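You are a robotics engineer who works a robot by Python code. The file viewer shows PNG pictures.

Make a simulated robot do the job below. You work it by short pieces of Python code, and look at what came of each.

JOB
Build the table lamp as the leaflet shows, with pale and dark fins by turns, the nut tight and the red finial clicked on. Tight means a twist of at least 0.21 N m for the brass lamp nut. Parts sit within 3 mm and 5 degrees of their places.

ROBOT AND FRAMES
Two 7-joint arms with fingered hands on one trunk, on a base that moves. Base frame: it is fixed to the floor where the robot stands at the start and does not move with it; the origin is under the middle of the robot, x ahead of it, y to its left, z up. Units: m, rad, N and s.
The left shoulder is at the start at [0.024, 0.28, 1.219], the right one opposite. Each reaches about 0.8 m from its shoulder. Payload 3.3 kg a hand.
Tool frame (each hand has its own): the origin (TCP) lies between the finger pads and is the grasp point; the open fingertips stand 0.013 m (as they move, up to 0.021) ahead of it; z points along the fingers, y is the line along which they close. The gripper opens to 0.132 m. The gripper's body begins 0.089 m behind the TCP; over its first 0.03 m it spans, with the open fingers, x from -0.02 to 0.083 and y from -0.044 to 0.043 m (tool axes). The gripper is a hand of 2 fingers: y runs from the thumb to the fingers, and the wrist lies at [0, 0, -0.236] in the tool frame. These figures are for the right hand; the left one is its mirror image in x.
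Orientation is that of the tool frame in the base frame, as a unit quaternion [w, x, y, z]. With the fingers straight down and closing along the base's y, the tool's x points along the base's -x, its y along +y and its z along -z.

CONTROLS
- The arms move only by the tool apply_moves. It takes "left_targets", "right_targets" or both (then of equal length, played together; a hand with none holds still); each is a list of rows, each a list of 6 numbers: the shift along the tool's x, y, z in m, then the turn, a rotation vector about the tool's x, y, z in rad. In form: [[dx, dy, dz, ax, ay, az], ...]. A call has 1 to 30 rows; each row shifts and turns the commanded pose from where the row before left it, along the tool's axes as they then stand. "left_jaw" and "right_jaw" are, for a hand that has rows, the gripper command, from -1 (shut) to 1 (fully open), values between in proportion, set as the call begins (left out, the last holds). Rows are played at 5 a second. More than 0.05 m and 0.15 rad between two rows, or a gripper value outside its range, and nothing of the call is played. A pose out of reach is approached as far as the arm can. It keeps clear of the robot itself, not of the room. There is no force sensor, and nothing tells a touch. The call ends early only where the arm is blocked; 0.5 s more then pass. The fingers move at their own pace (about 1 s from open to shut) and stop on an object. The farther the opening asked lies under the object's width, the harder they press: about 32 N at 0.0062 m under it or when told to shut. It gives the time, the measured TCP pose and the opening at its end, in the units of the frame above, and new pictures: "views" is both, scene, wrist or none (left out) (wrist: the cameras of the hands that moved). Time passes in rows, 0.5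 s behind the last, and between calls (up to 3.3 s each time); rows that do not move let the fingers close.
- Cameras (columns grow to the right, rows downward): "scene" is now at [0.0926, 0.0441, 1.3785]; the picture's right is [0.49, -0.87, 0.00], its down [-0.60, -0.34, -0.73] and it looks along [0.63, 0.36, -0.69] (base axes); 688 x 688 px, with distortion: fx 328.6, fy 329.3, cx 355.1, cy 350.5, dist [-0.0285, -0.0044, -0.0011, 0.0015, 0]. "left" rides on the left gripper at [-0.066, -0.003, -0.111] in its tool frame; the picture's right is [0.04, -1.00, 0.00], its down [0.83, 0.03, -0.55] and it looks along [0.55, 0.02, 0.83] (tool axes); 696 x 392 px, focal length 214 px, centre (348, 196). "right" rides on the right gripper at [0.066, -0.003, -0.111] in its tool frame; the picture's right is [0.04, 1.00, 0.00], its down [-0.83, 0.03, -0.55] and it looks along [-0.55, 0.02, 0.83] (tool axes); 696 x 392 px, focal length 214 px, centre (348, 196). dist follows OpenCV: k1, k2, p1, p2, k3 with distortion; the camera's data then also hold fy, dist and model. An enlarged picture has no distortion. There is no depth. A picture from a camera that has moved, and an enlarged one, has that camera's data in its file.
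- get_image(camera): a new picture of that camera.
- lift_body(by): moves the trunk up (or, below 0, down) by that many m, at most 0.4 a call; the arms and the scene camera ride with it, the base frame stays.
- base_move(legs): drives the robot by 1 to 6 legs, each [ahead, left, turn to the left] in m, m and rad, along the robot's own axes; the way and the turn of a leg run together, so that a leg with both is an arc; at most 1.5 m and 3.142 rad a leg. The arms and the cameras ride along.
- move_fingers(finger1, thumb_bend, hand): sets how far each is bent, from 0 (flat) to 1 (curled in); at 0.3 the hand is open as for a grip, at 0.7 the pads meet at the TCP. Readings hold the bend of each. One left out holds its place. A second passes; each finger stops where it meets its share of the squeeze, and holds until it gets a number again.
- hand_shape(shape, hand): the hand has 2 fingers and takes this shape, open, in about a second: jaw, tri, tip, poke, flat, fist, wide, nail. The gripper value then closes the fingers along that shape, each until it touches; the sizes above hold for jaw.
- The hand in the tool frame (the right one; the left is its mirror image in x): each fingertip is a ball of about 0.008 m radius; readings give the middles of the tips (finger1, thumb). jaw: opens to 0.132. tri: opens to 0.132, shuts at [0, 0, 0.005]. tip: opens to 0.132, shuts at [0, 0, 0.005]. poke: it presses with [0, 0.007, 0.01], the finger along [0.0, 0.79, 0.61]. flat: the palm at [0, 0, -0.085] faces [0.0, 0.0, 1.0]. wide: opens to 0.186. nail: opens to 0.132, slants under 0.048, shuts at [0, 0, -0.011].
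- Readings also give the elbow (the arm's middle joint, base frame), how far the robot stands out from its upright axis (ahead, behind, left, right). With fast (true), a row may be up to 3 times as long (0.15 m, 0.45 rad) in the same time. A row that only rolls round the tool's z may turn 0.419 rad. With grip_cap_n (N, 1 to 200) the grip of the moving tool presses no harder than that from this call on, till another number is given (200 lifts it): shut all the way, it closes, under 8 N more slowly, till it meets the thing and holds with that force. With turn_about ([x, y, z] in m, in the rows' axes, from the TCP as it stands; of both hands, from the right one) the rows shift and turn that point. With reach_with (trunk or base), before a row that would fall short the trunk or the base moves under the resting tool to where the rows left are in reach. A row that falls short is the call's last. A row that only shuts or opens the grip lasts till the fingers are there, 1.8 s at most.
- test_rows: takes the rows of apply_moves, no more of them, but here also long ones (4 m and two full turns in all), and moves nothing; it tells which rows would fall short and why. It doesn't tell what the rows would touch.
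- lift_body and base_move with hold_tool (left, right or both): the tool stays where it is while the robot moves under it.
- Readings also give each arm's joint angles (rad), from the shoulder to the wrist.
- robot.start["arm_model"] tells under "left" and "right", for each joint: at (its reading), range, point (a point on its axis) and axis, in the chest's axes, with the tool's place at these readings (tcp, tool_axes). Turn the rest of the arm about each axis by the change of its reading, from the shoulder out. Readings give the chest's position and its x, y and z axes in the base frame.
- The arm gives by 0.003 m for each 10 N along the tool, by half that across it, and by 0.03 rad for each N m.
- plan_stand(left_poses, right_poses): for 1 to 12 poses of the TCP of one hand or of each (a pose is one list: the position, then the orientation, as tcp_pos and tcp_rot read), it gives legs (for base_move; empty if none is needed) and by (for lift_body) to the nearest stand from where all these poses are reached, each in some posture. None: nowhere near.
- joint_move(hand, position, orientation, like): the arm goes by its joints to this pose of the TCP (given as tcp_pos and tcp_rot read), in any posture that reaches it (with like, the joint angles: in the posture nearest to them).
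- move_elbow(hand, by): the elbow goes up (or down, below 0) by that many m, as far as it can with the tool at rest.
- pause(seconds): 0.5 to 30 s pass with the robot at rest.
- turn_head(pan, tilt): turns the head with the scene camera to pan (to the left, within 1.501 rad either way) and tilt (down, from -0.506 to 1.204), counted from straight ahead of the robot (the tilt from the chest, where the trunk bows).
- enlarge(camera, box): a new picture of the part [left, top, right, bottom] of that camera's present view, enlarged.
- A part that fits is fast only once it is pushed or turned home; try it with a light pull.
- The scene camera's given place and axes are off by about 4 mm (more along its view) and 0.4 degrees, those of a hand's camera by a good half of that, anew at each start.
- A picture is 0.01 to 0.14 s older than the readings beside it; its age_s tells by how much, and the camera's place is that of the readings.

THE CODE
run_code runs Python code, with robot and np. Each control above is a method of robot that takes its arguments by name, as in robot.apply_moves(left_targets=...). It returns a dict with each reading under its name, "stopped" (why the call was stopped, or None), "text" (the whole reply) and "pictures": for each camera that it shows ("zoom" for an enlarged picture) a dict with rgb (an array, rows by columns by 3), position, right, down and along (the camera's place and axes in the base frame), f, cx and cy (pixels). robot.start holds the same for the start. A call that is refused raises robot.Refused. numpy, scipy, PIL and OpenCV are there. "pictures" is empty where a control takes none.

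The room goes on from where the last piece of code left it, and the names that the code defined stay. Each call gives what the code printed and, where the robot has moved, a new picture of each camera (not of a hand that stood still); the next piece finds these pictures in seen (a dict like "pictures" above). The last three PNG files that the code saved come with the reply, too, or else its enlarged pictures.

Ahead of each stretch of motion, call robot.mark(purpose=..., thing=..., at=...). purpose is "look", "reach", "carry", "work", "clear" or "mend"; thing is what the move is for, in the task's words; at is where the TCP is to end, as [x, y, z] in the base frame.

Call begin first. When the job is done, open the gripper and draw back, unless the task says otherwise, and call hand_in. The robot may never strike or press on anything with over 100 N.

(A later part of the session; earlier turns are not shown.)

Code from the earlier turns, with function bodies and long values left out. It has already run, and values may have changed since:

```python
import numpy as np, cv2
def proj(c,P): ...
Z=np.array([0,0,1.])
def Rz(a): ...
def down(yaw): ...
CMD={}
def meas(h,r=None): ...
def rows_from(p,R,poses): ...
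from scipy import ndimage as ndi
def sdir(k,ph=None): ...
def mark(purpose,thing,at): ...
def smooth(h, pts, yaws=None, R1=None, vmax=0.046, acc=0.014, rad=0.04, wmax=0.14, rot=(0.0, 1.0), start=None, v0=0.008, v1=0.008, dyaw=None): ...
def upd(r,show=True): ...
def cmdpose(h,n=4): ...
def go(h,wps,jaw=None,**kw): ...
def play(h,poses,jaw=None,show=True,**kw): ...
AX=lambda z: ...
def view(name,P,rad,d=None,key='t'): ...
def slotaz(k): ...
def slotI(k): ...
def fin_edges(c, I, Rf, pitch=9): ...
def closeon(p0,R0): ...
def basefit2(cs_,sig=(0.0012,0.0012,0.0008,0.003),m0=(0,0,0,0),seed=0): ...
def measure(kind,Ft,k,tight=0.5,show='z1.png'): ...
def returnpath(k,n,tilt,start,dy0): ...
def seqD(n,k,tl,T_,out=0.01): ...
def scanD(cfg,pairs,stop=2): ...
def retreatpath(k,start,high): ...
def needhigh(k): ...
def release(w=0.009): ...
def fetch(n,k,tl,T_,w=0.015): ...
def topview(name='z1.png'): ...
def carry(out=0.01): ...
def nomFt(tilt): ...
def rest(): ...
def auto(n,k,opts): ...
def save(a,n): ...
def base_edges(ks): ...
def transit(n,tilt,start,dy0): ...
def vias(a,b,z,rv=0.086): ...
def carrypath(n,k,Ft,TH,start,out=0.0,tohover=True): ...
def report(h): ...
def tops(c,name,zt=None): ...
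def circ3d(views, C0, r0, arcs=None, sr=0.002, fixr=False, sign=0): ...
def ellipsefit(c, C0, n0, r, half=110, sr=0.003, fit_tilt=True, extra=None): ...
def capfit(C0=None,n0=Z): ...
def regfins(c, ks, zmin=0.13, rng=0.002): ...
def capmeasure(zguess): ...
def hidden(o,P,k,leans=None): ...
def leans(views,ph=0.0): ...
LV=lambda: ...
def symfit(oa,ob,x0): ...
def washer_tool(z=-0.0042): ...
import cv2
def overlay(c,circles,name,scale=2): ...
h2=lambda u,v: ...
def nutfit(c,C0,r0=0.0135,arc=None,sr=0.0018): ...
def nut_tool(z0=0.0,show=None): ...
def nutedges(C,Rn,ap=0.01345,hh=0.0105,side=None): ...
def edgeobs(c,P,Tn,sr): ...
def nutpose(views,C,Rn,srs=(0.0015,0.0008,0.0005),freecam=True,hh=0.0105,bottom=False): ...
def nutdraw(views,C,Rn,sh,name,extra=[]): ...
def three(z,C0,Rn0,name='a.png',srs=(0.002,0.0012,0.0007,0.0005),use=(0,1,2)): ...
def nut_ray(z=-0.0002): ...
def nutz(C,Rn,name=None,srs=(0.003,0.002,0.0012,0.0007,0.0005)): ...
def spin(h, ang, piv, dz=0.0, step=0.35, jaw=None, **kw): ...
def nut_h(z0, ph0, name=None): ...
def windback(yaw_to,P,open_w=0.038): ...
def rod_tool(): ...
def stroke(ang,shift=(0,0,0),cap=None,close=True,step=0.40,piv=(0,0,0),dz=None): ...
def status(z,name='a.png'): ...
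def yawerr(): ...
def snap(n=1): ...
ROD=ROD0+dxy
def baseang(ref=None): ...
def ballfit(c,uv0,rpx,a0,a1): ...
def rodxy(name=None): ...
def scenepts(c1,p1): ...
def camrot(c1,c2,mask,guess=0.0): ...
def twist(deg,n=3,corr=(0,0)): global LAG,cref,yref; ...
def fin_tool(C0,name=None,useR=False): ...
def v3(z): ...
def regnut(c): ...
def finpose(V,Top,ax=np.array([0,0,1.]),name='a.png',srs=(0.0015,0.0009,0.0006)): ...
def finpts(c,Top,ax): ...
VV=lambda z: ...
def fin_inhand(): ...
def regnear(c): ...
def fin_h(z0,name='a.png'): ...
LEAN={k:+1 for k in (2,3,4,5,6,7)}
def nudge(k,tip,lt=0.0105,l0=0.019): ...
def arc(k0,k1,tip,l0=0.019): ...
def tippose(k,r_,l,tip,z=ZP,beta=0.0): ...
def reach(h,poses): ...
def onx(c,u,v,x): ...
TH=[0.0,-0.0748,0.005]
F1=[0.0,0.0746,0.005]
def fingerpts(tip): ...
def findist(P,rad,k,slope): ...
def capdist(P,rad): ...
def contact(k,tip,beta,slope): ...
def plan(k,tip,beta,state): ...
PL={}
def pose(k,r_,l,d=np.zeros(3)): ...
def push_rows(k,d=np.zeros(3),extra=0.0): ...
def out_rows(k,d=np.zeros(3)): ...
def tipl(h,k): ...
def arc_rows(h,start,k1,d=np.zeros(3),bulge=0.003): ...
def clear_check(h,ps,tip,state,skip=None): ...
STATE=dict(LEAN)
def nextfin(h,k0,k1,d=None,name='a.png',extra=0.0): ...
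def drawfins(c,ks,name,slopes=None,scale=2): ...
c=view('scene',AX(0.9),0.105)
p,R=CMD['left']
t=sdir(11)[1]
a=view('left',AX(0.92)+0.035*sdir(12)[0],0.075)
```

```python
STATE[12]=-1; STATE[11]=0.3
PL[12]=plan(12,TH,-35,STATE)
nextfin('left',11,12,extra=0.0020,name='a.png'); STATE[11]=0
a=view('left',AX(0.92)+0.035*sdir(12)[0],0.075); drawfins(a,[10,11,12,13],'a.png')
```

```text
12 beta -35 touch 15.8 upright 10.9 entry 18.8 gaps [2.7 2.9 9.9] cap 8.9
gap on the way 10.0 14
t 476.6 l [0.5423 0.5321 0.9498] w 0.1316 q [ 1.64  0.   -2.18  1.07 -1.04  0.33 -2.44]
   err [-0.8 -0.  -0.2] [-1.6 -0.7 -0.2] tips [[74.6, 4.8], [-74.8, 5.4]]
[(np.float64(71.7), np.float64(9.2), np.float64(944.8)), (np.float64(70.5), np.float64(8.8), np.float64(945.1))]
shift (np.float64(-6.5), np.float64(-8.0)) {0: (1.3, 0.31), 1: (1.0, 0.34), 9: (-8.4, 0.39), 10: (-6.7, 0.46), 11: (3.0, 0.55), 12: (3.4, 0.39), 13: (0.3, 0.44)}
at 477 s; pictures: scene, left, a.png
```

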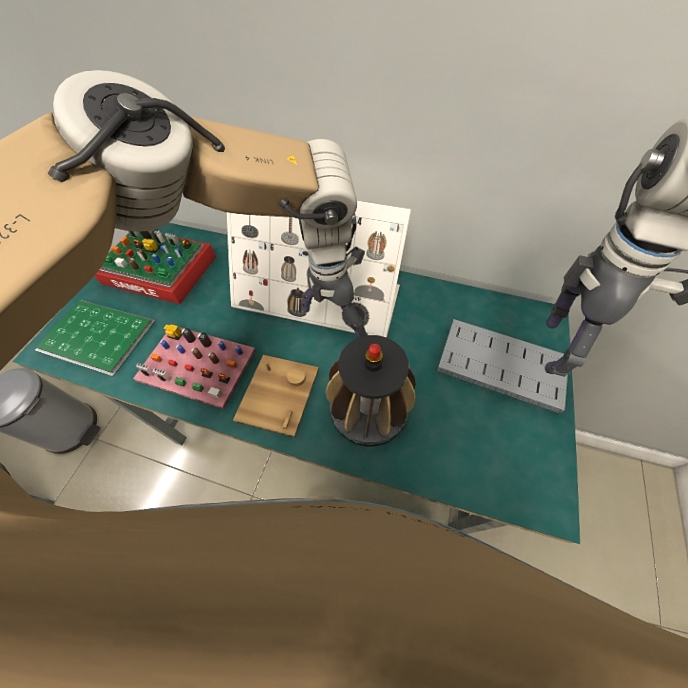

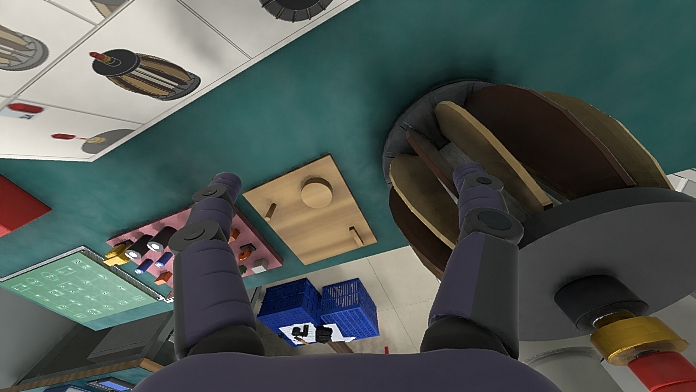

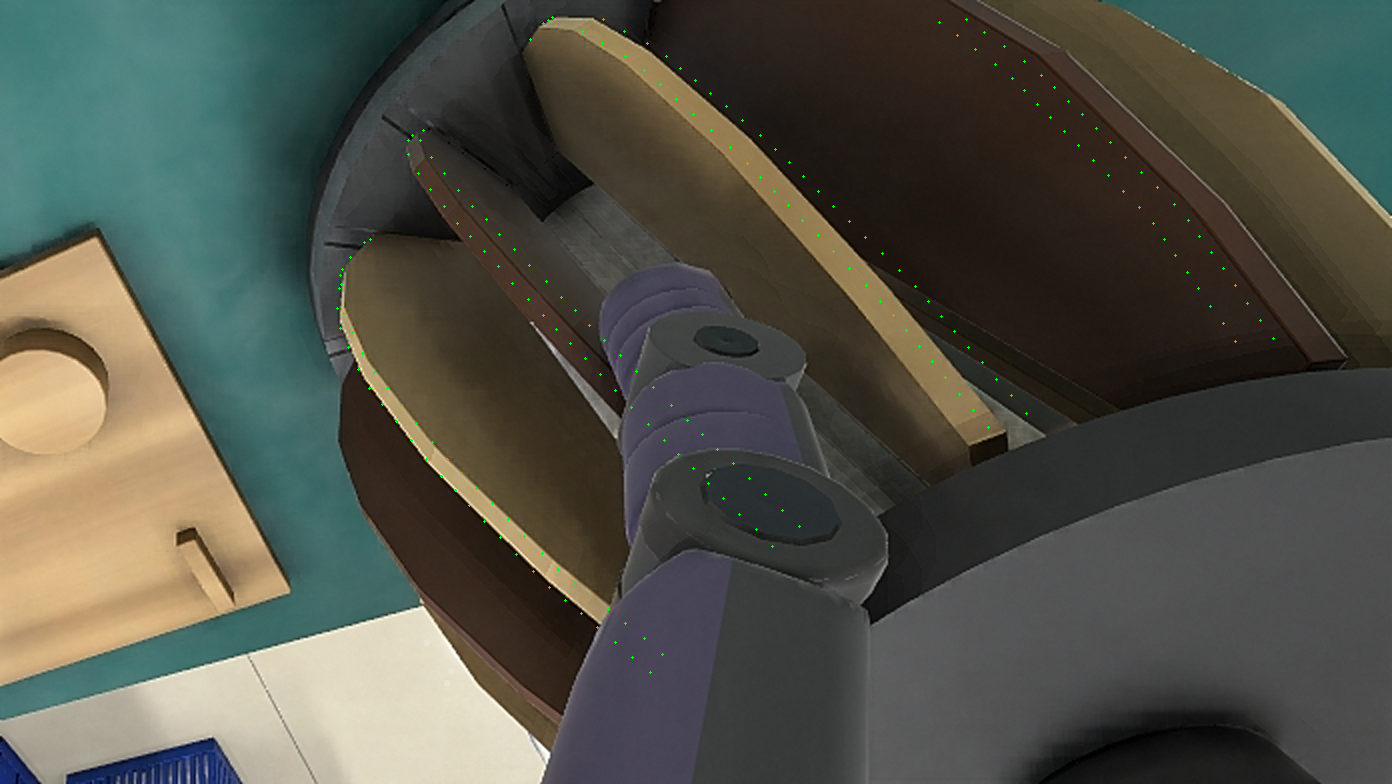

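```python
STATE[11]=0.5; STATE[12]=0.5
state=dict(STATE)
for k,beta in ((10,45),(9,20),(7,0),(6,0),(5,15),(4,45)):
    PL[k]=plan(k,F1,beta,state); state[k]=0
oL=[pose(12,r_,l) for r_,l in ((0.073,0.0125),(0.080,0.016),(0.090,0.017))]
pL,RL=oL[-1]; restL=np.array([0.50,0.62,1.09])
psL=oL+smooth('left',[pL+[0.005,0.012,0.07],restL],R1=down(np.radians(50)),start=(pL,RL),rot=(0.4,1.0),v0=0.012,v1=0.008,rad=0.04)
q,Rq=pose(10,0.092,PL[10]['le'])
psR=smooth('right',[q+[0.004,-0.008,0.11],q],R1=Rq,rot=(0.0,0.65),v0=0.008,v1=0.006,rad=0.07,vmax=0.03)
n=max(len(psL),len(psR)); psL+= [psL[-1]]*(n-len(psL)); psR=[CMD['right']]*(n-len(psR))+psR
print(n,clear_check('left',psL[2:],TH,STATE),clear_check('left',psL[2:],F1,STATE),clear_check('right',psR,F1,STATE))
CMD['right']=cmdpose('right') if False else CMD['right']; print(CMD['right'][0],meas('right')[0])
args=dict(left_targets=rows_from(*CMD['left'],psL),right_targets=rows_from(*CMD['right'],psR))
t=robot.test_rows(**args)['text']; print(t[:400])
if 'fall short' not in t:
    mark('mend','fins',q)
    r=robot.apply_moves(**args,right_jaw=1.0); upd(r,True); CMD['left']=psL[-1]; CMD['right']=psR[-1]; report('left'); report('right')
    print(tipl('right',10))
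    a=view('left',AX(0.91),0.09); leans([a]); drawfins(a,[11,12,13,0,1],'a.png')
    b=view('right',AX(0.92)+0.035*sdir(10)[0],0.075); leans([b]); drawfins(b,[9,10,11,12],'b.png')
```

```text
10 beta 45 touch 14.5 upright 9.9 entry 21.0 gaps [ 6.4  6.7 11.8] cap 9.0
9 beta 20 touch 14.6 upright 10.0 entry 19.1 gaps [ 4.5  4.  12. ] cap 10.2
7 beta 0 touch 14.9 upright 10.1 entry 18.9 gaps [ 4.   4.1 11.8] cap 10.3
6 beta 0 touch 14.8 upright 10.0 entry 18.8 gaps [ 3.9  4.2 11.7] cap 10.3
5 beta 15 touch 14.5 upright 9.9 entry 19.0 gaps [ 4.4  4.  12. ] cap 10.3
4 beta 45 touch 14.5 upright 9.9 entry 18.5 gaps [ 4.   3.9 11. ] cap 9.0
13 14.8 121.7 14.0
[0.5733 0.1877 1.1109] [0.5729 0.1877 1.1104]
every row is in reach
left fingertips at the last pose, as now bent (base frame): [[0.443, 0.668, 1.085], [0.557, 0.572, 1.085]]
right fingertips at the last pose, as now bent (base frame): [[0.598, 0.358, 0.944], [0.65, 0.301, 0.946]]
t 480.4 l [0.5001 0.6209 1.0895] w 0.1316 q [ 1.97  0.36 -2.06  1.44 -1.28  0.41 -1.56] | r [0.6233 0.3303 0.9483] w 0.1309 q [ 1.56 -0.22 -2.18  0.73 -1.12  0.43  0.65]
   err [-0.   2.2  0.4] [ 0.1  0.9 -0.5] tips [[74.6, 4.8], [-74.8, 5.4]]
   err [ 0.8  0.6 -1.5] [-0.2 -0.1 -1.7] tips [[74.1, 4.7], [-75.3, 5.4]]
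[(np.float64(92.9), np.float64(20.4), np.float64(943.8)), (np.float64(91.9), np.float64(21.3), np.float64(943.4))]
shift (np.float64(0.0), np.float64(-3.0)) {0: (0.7, 0.48), 1: (1.0, 0.45), 2: (1.3, 0.44), 3: (-6.4, 0.6), 10: (-2.0, 0.14), 11: (3.0, 0.45), 12: (3.0, 0.48), 13: (0.3, 0.66)}
shift (np.float64(-5.0), np.float64(2.5)) {8: (0.7, 0.61), 9: (-5.4, 0.54), 10: (-4.4, 0.43), 11: (6.0, 0.45)}
at 480 s; pictures: scene, right, left, a.png, b.png
```

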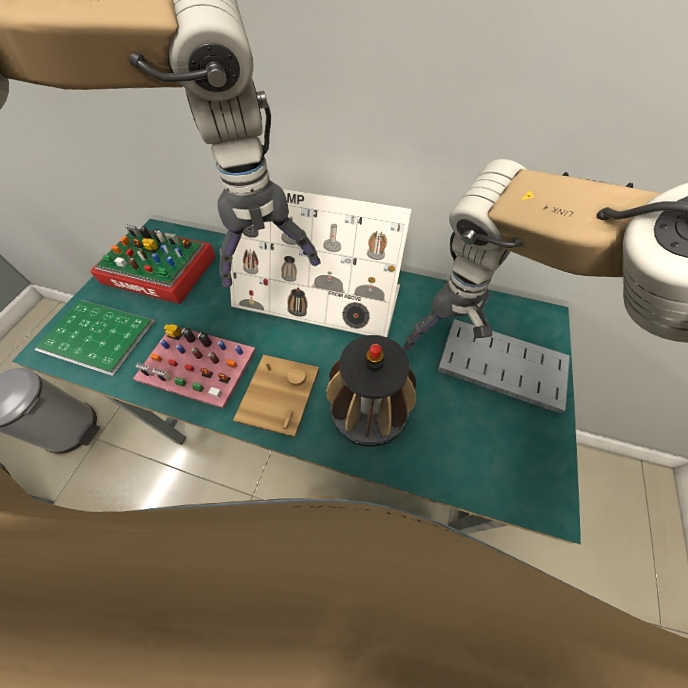

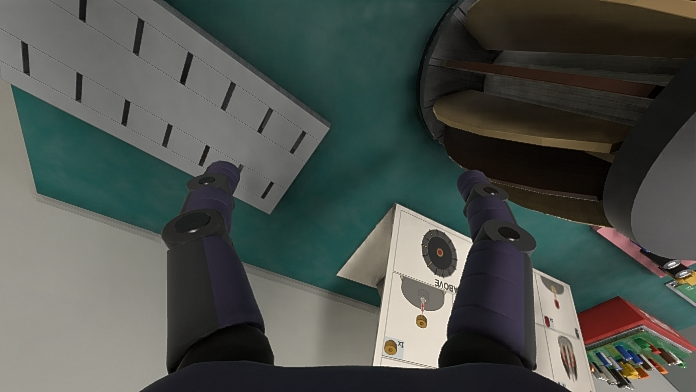

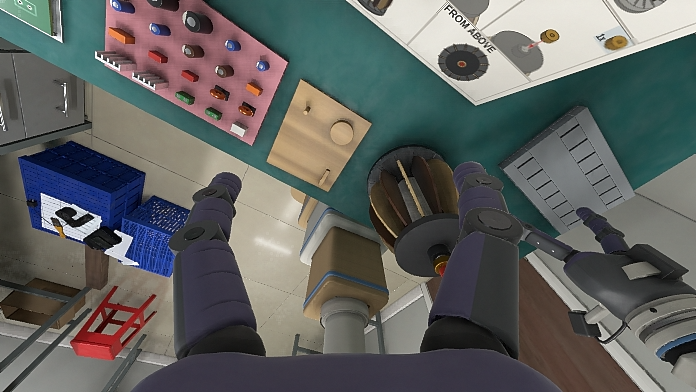

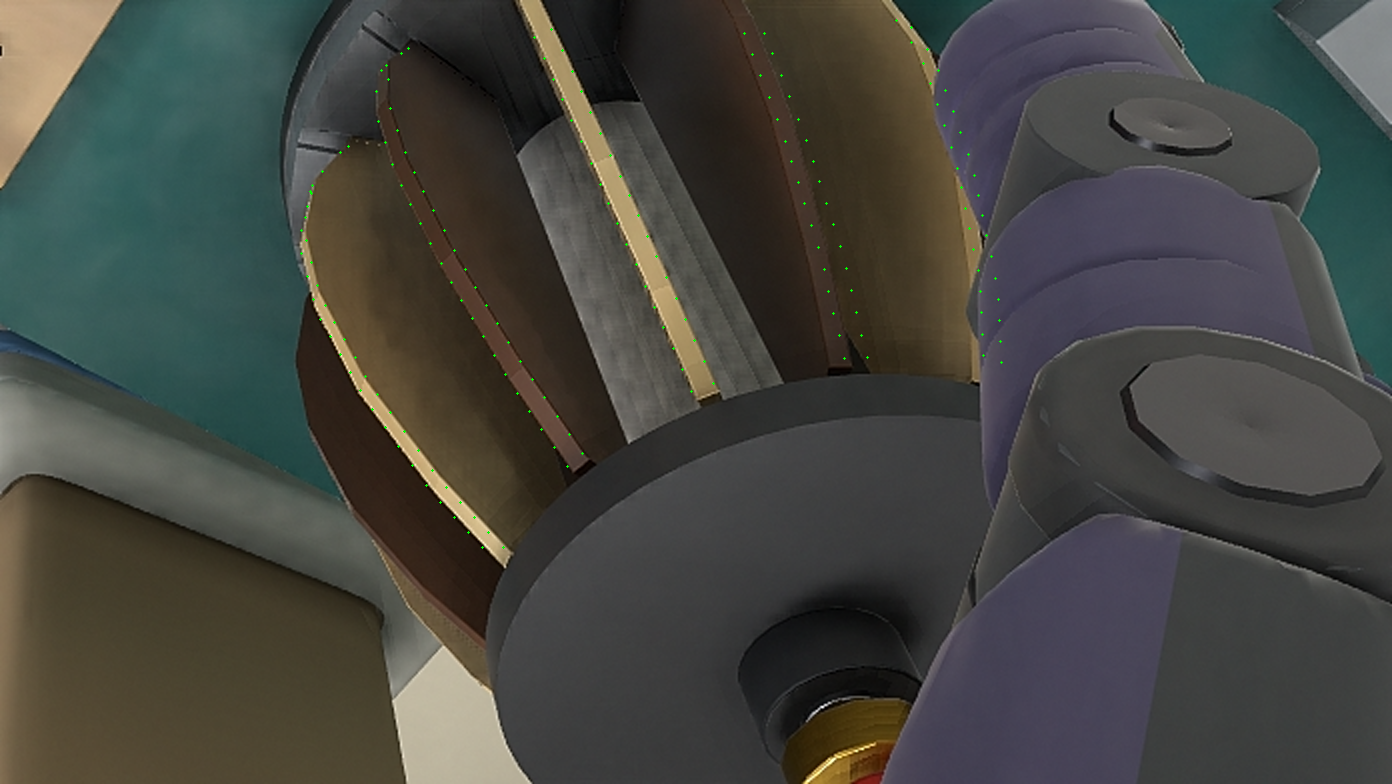

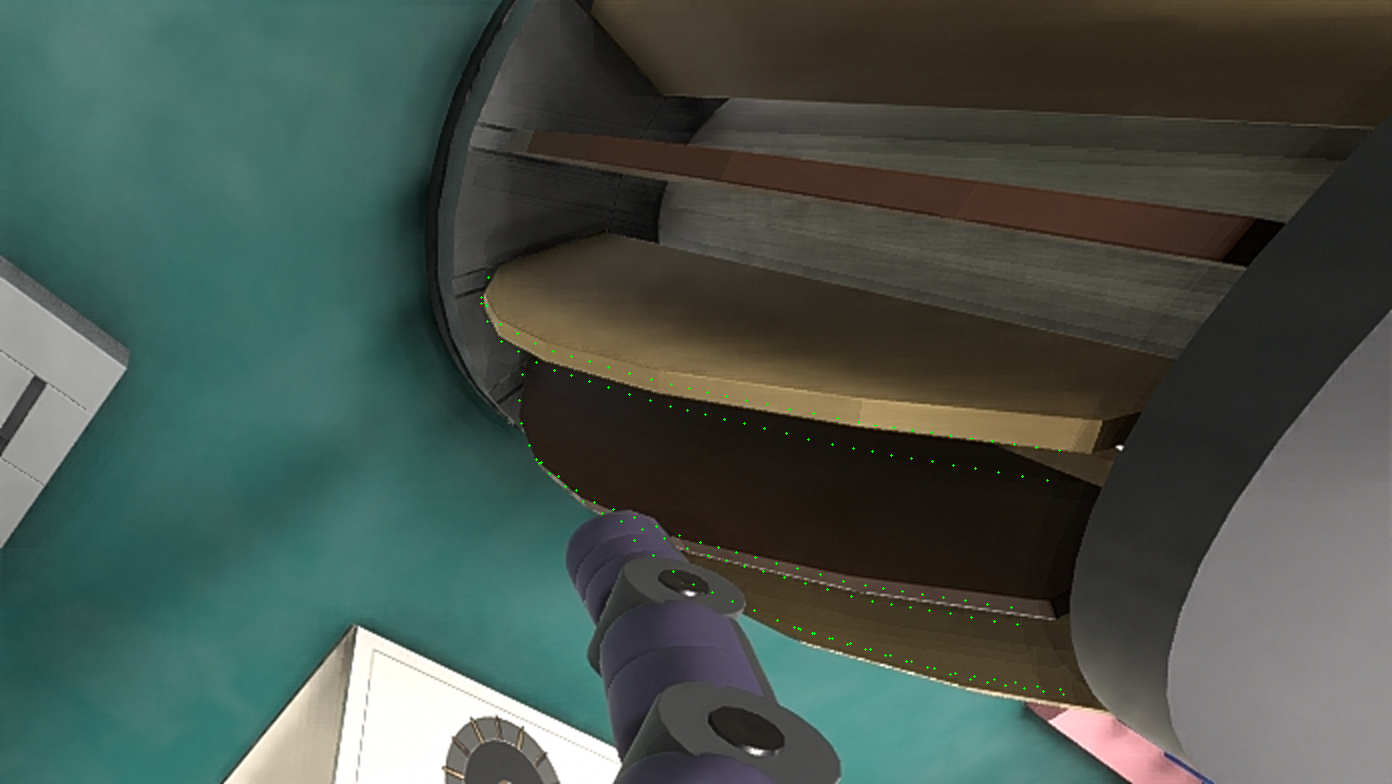

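```python
def look(h,k,ks,name='a.png'):
    b=view(h,AX(0.92)+0.035*sdir(k)[0],0.075); leans([b]); drawfins(b,ks,name); return b
play('right',push_rows(10,extra=0.0008),show='right'); report('right'); print(tipl('right',10)); STATE[10]=0
b=look('right',10,[8,9,10,11])
```

```text
t 482.1 r [0.6029 0.3408 0.9505] w 0.1309 q [ 1.57 -0.22 -2.12  0.81 -1.14  0.36  0.71]
   err [-0.4 -1.4  0.2] [-1.1 -1.9  0.5] tips [[74.1, 4.7], [-75.3, 5.4]]
[(np.float64(71.7), np.float64(11.0), np.float64(945.4)), (np.float64(71.0), np.float64(11.6), np.float64(945.6))]
shift (np.float64(-2.0), np.float64(1.0)) {8: (0.7, 0.64), 9: (-5.0, 0.5), 10: (5.7, 0.41), 11: (8.4, 0.37)}
at 482 s; pictures: scene, right, a.png
```

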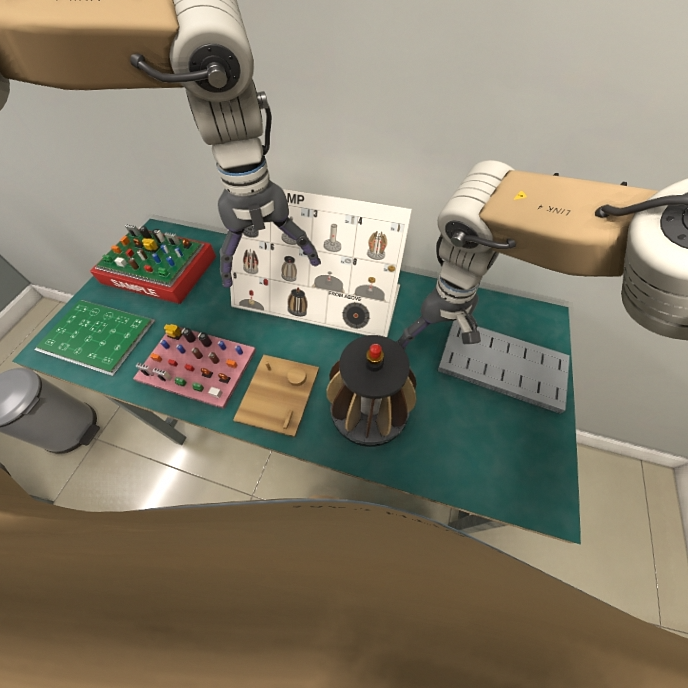

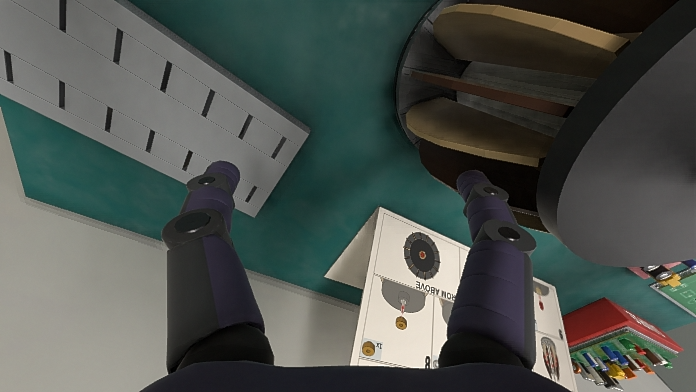

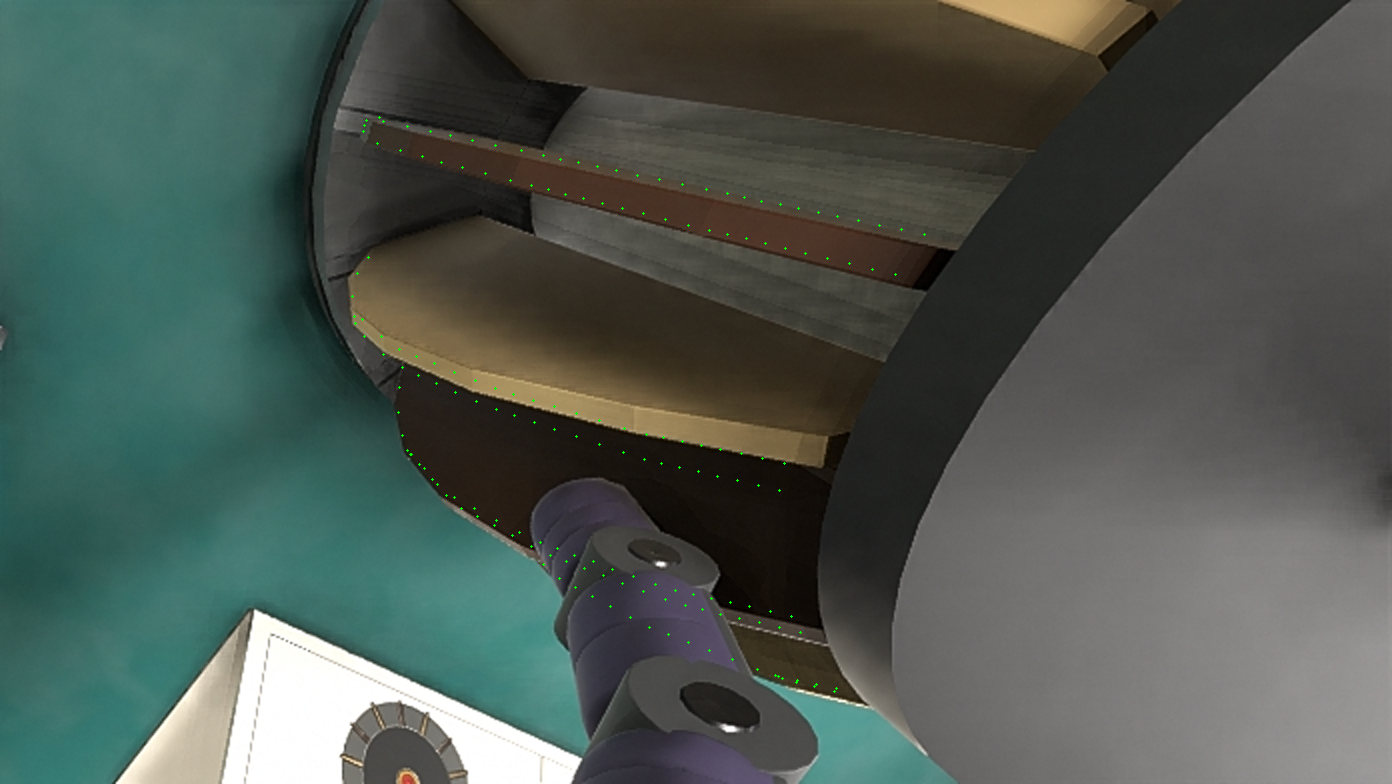

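```python
def edgeprof(lg,u,nn):
    s=np.arange(-50,50.01,0.5); pts=(u+s[:,None]*nn).astype(np.float32)[None]; p_=cv2.remap(lg,pts[...,0],pts[...,1],cv2.INTER_LINEAR,borderMode=cv2.BORDER_REPLICATE)[0]
    gc=np.linalg.norm(ndi.gaussian_filter1d(p_,1.6,axis=0,order=1),axis=1); return np.tanh(gc/0.03)*(gc/ndi.maximum_filter1d(gc+1e-6,7))**2
def occl(c,P,hands):
    o=np.array(c['position']); d=P-o; L=np.linalg.norm(d); d/=L
    for Q,rad in hands:
        t=np.clip((Q-o)@d,0,L)
        if (np.linalg.norm(o+t[:,None]*d-Q,axis=1)<rad+0.003).any(): return True
    return False
def leans3(c,name=None,rng=0.003,RC=0.0607):
    lg=np.log(c['rgb'].astype(np.float32)+12); o=np.array(c['position']); H,Wd=lg.shape[:2]; LS=np.arange(-0.044,0.0441,0.002); hands=[]
    for h in ('left','right'):
        p,R=CMD[h]
        for tip in (F1,TH): Q,rad=fingerpts(tip); hands.append((p+Q@R.T,rad))
    G={}
    def add(key,P,nn,dv):
        u=proj(c,P)[0]
        if not(6<u[0]<Wd-6 and 6<u[1]<H-6) or occl(c,P,hands): return
        J=[(proj(c,P+1e-3*e)[0]-u)@nn/1e-3 for e in np.eye(3)]+[0 if dv is None else (proj(c,P+dv*0.01)[0]-u)@nn/0.01]
        G.setdefault(key,[]).append((edgeprof(lg,u,nn),J,P,dv))
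    for k in range(14):
        I,Rf=slotI(k)-0.0001*sdir(k)[0],Rz(slotaz(k))
        for q,nn,sil,_ in fin_edges(c,I,Rf,7):
            P=I+Rf@q
            if q[0]<0.015 or q[2]<0.003 or hidden(o,P,k): continue
            add(k,P,nn,Rf[:,1]*(q[2]+0.008))
    az=np.arctan2(*(o-ROD)[1::-1])
    for z,half in ((0.992,np.pi),):
        for a_ in az+np.linspace(-half,half,120,endpoint=False):
            e=np.array([np.cos(a_),np.sin(a_),0]); P=AX(z)+RC*e; tt=proj(c,P+1e-3*np.cross(Z,e))[0]-proj(c,P)[0]; tt/=np.linalg.norm(tt)
            if (P-o)@c['along']>0.02: add('cap',P,np.array([-tt[1],tt[0]]),None)
    g1=np.arange(-rng,rng+1e-6,0.0005); D=np.array([(x,y,z) for x in g1 for y in g1 for z in g1]); A={}
    for key,v in G.items():
        if len(v)>12: A[key]=(ndi.gaussian_filter1d(np.array([x[0] for x in v]),1.5,axis=1),np.array([x[1] for x in v]))
    def score(D):
        tot=-0.5*(D**2).sum(1)/0.0015**2; res={}
        for key,(S,J) in A.items():
            ls=np.array([0.]) if key=='cap' else LS; base=D@J[:,:3].T
            t=np.stack([S[np.arange(len(J)),np.clip(np.round((base+l*J[:,3]+50)*2).astype(int),0,200)].sum(1) for l in ls],1); tot=tot+t.max(1); res[key]=(ls[t.argmax(1)],t.max(1)/len(J))
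        return tot,res
    d0=D[score(D)[0].argmax()]; g2=np.arange(-0.0005,0.00051,0.000125); D=d0+np.array([(x,y,z) for x in g2 for y in g2 for z in g2]); tot,res=score(D); i=tot.argmax()
    print('world shift',(D[i]*1000).round(1),{k:(round(float(v[0][i]*168),1),round(float(v[1][i]),2),len(A[k][1])) for k,v in res.items()})
    if name:
        im=cv2.resize(np.ascontiguousarray(c['rgb']),None,fx=2,fy=2,interpolation=cv2.INTER_CUBIC)
        for key in A:
            for _,_,P,dv in G[key]:
                u,v=proj(c,P+D[i]+(0 if dv is None else dv*res[key][0][i]))[0]; cv2.circle(im,(int(2*u+1),int(2*v+1)),1,(0,255,0),-1)
        save(im,name)
    return {k:float(v[0][i]*168) for k,v in res.items()}
leans3(b,'a.png'); leans3(view('left',AX(0.91),0.10),'b.png');
```

```text
world shift [ 1.1 -0.8  3.3] {8: (0.3, 0.61, 82), 9: (-6.7, 0.51, 72), 10: (-2.0, 0.52, 33), 'cap': (0.0, 0.45, 28)}
world shift [1.1 0.2 2.4] {0: (0.3, 0.5, 59), 1: (-0.3, 0.51, 54), 2: (-1.3, 0.49, 38), 11: (3.7, 0.55, 13), 12: (3.7, 0.5, 50), 13: (0.3, 0.6, 54), 'cap': (0.0, 0.47, 47)}
at 482 s; pictures: a.png, b.png
```

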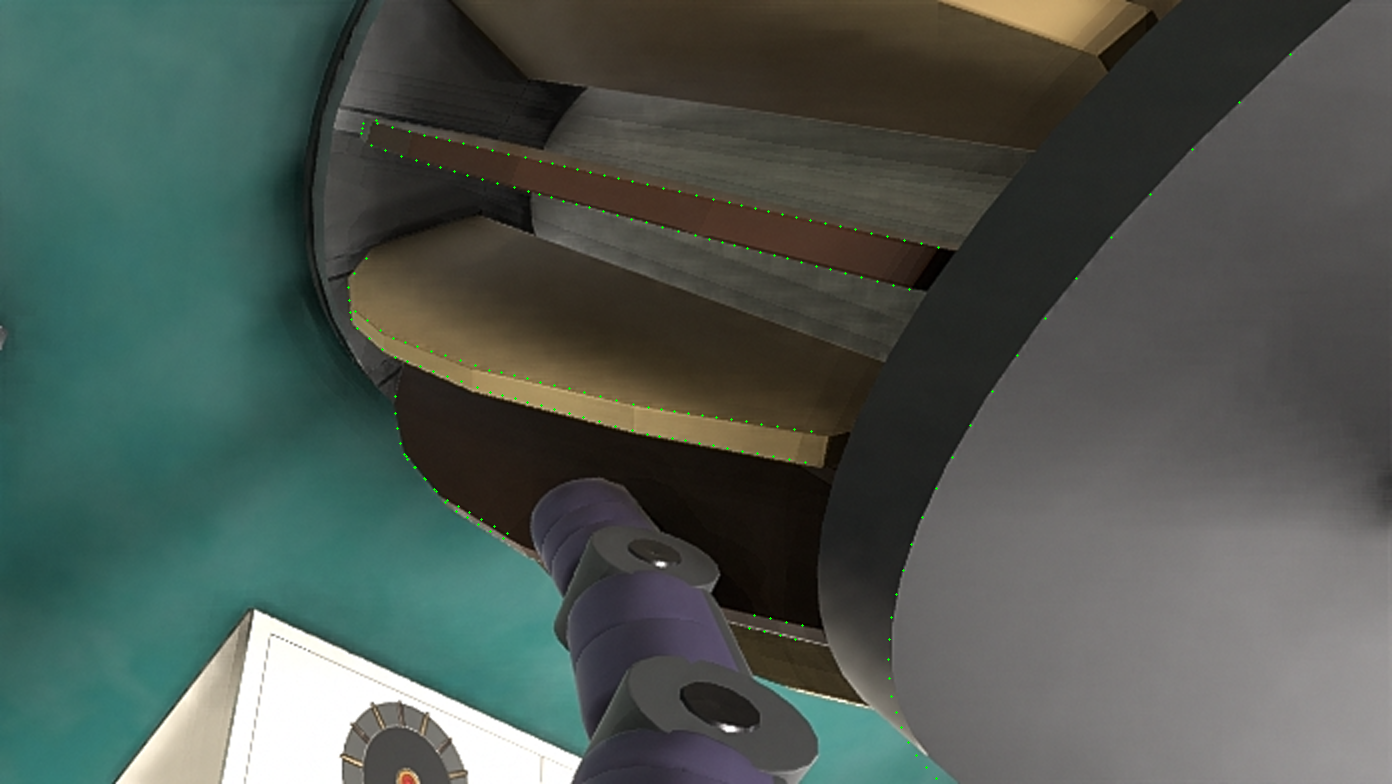

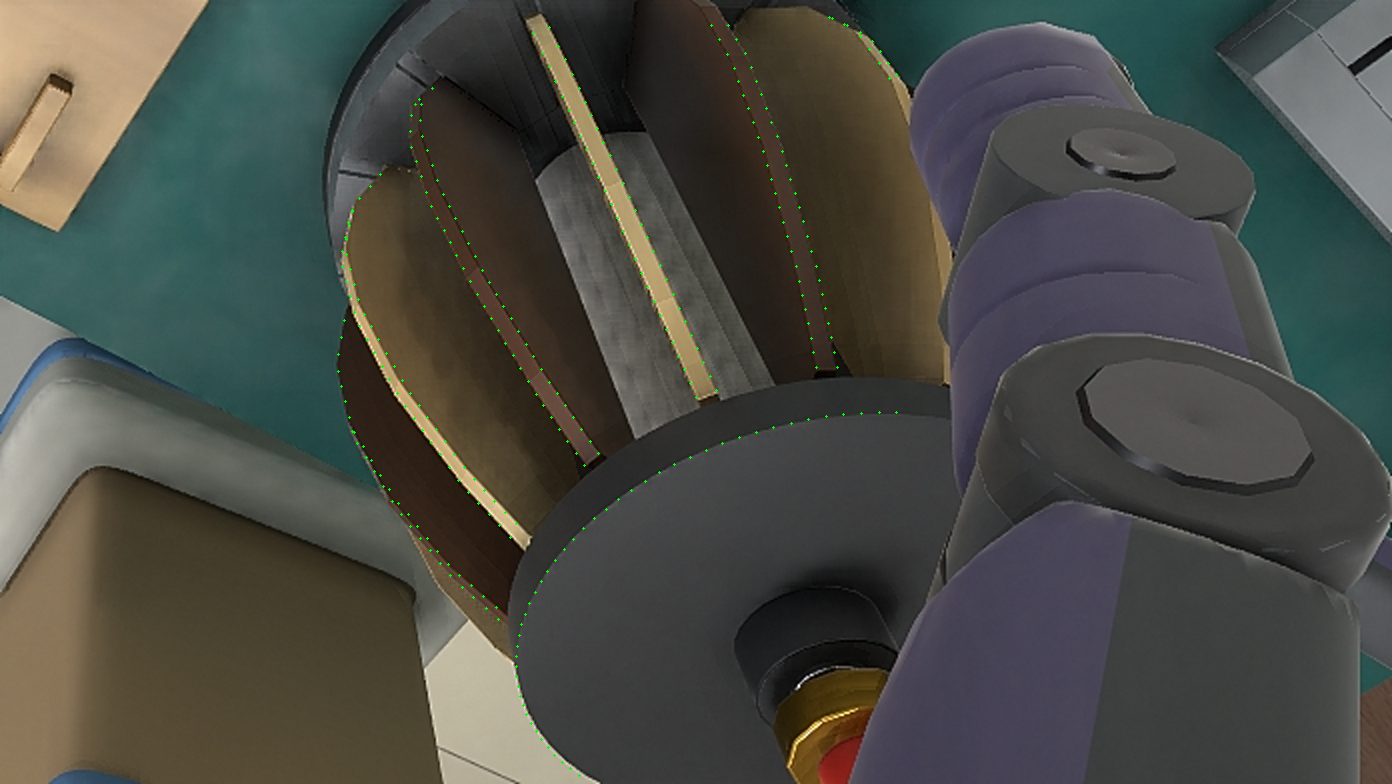

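```python
def look(h,k,name='a.png'):
    b=view(h,AX(0.92)+0.03*sdir(k)[0],0.085); return leans3(b,name,rng=0.0035)
def more(h,k,mm):
    p,R=CMD[h]; go(h,[(p-LEAN[k]*mm*0.001*sdir(k)[1],None,dict(n=2))]); print(tipl(h,k))
def nextfin(h,k0,k1,d=None,name='a.png',extra=0.0):
    d=np.zeros(3) if d is None else d
    o=out_rows(k0,d) if k0 is not None else []; a_=arc_rows(h,o[-1] if o else CMD[h],k1,d); pu=push_rows(k1,d,extra); ps=o+a_+pu
    print('gap on the way',clear_check(h,o[1:]+a_,PL[k1]['tip'],STATE),len(ps))
    t=robot.test_rows(**{h+'_targets':rows_from(*CMD[h],ps)})['text']
    if 'every row is in reach' not in t: print(t); raise RuntimeError('reach')
    mark('mend','fins',ps[-1][0]); play(h,ps,show=h); report(h); print(tipl(h,k1)); STATE[k1]=0
    return look(h,k1,name)
more('right',10,1.2); L=look('right',10,'b.png')
if L.get(10,0)>-1.2: L=nextfin('right',10,9,extra=0.0010)
```

```text
t 483.0 r [0.6029 0.3429 0.9494] w 0.1309 q [ 1.57 -0.23 -2.13  0.79 -1.14  0.37  0.7 ]
   err [-0.5 -1.5 -0.3] [-1.1 -1.  -0.6] tips [[74.1, 4.7], [-75.3, 5.4]]
[(np.float64(71.6), np.float64(9.9), np.float64(945.0)), (np.float64(70.9), np.float64(9.5), np.float64(944.4))]
world shift [ 0.9 -1.4  3. ] {8: (0.0, 0.58, 69), 9: (-7.1, 0.53, 61), 10: (0.0, 0.5, 28), 'cap': (0.0, 0.38, 41)}
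gap on the way 6.9 15
t 486.8 r [0.5917 0.3121 0.9508] w 0.1309 q [ 1.58 -0.06 -2.01  1.1  -1.18  0.2   0.8 ]
   err [-0.3  0.9  0.6] [ 0.9 -0.3  0.8] tips [[74.1, 4.7], [-75.3, 5.4]]
[(np.float64(71.3), np.float64(9.1), np.float64(945.9)), (np.float64(72.9), np.float64(9.6), np.float64(946.0))]
world shift [ 0.5 -0.1  3. ] {7: (6.7, 0.57, 85), 8: (0.3, 0.49, 71), 9: (2.4, 0.56, 27), 10: (-3.4, 0.53, 17), 'cap': (0.0, 0.51, 29)}
at 487 s; pictures: scene, right, b.png, a.png
```

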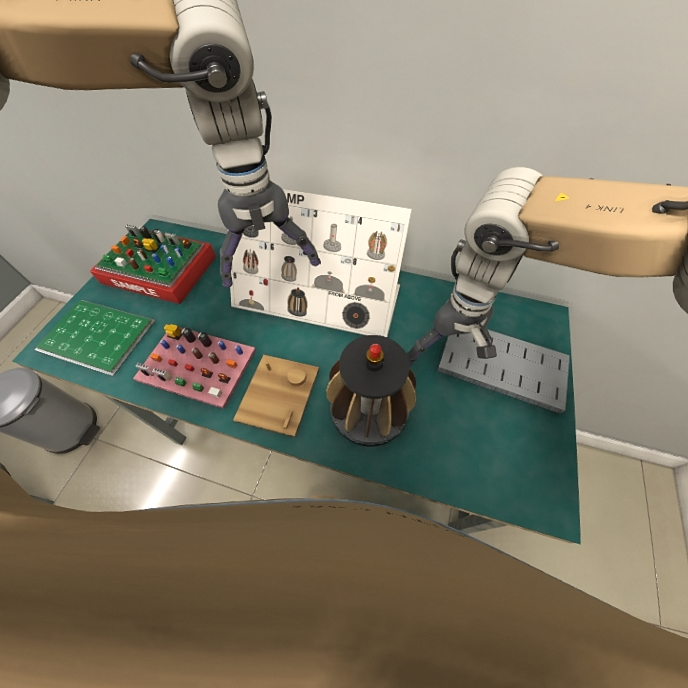

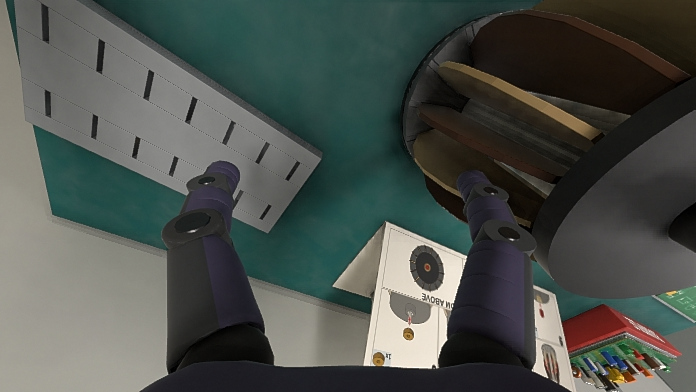

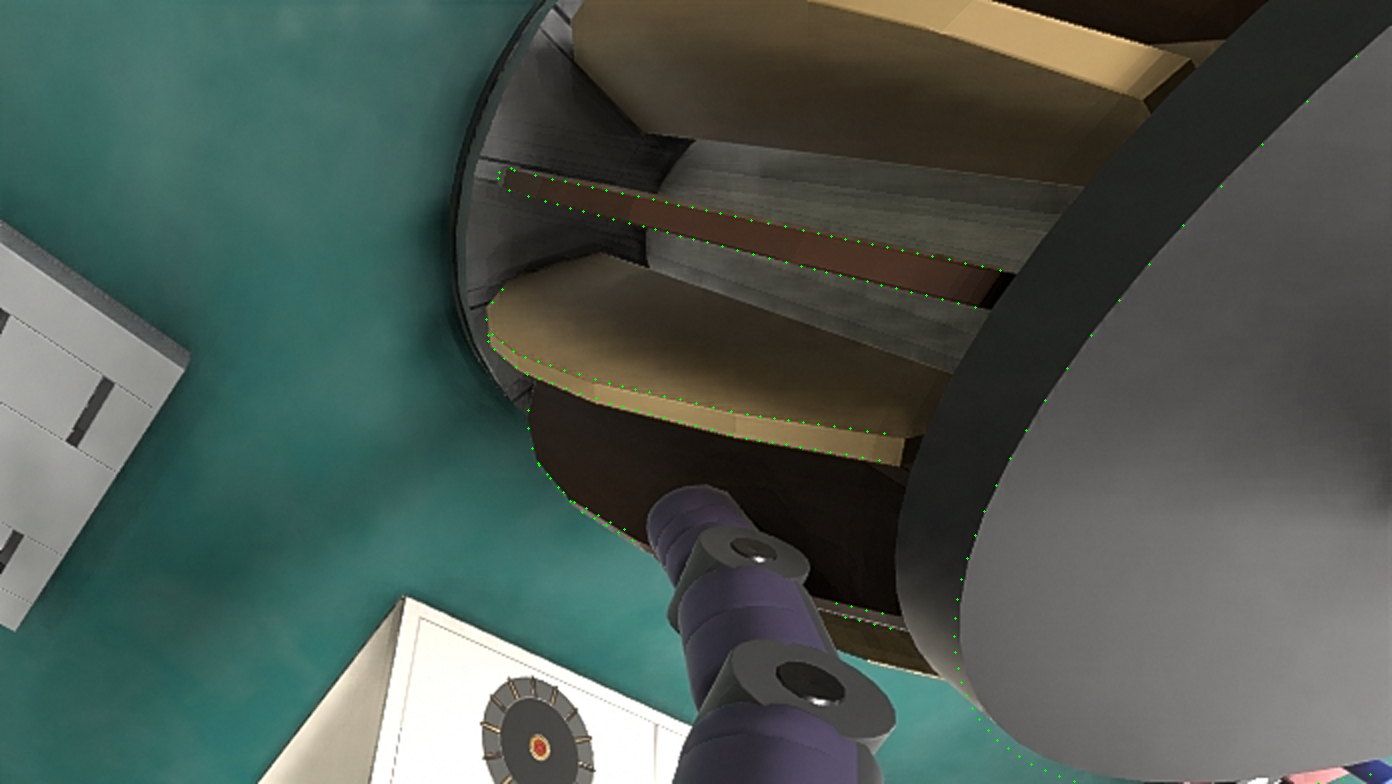

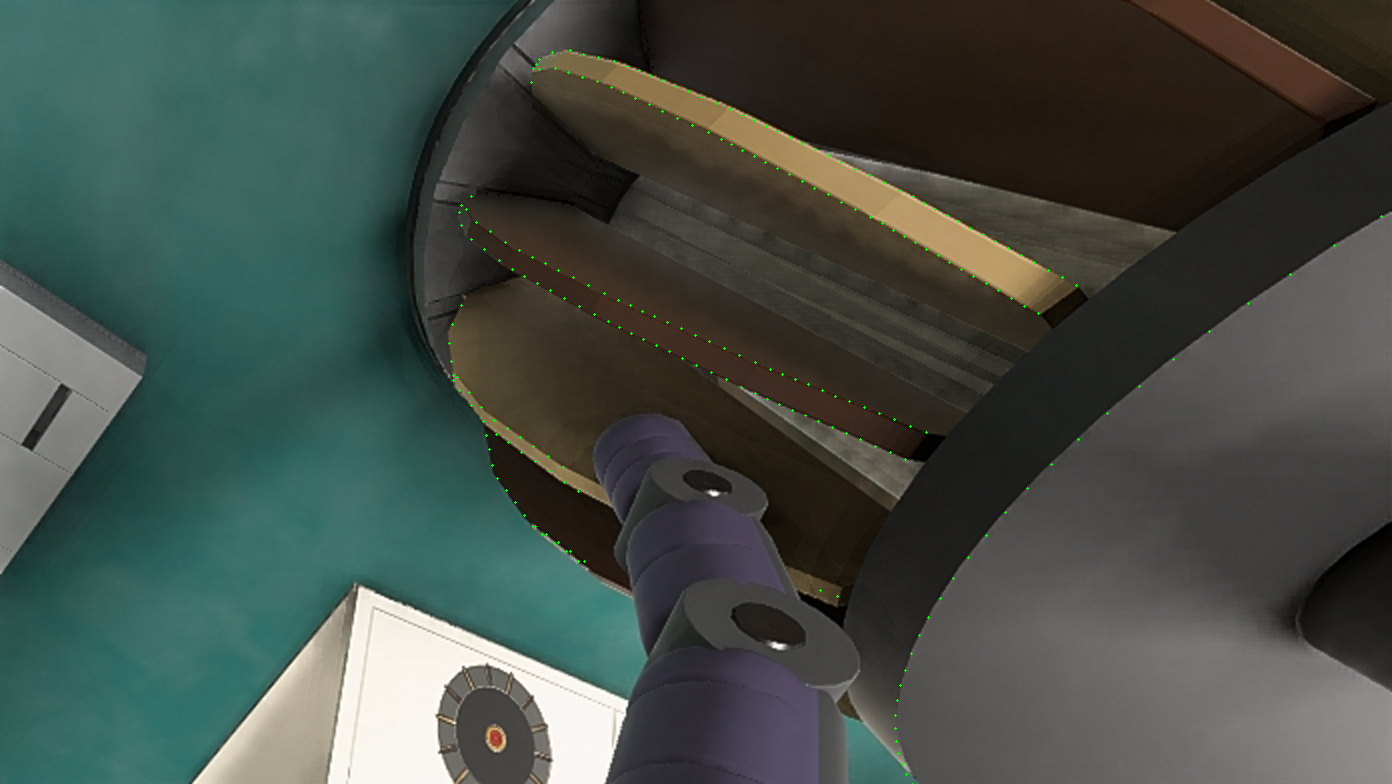

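```python
STATE[9]=0.3
L=nextfin('right',9,7,extra=0.0008)
c=view('scene',AX(0.9),0.105); leans3(c,None,rng=0.002);
```

```text
gap on the way 8.3 16
t 490.4 r [0.5183 0.2664 0.95  ] w 0.1309 q [ 1.56  0.14 -1.89  1.65 -1.25 -0.05  1.66]
   err [ 0.  -0.5 -0.5] [ 0.2 -1.3  0. ] tips [[74.1, 4.7], [-75.3, 5.4]]
[(np.float64(72.6), np.float64(9.8), np.float64(944.5)), (np.float64(73.4), np.float64(9.8), np.float64(945.0))]
world shift [-0.1 -0.5  2.4] {5: (6.7, 0.49, 56), 6: (6.0, 0.58, 79), 7: (-0.7, 0.56, 58), 8: (0.7, 0.55, 30), 9: (-5.7, 0.72, 13), 'cap': (0.0, 0.58, 21)}
world shift [ 0.  -0.1  2.1] {0: (-0.3, 0.49, 28), 1: (1.0, 0.47, 59), 2: (0.0, 0.47, 69), 3: (0.0, 0.59, 73), 4: (6.0, 0.6, 71), 5: (6.0, 0.54, 75), 6: (5.4, 0.47, 69), 7: (0.7, 0.42, 52), 'cap': (0.0, 0.26, 109)}
at 490 s; pictures: scene, right, a.png
```

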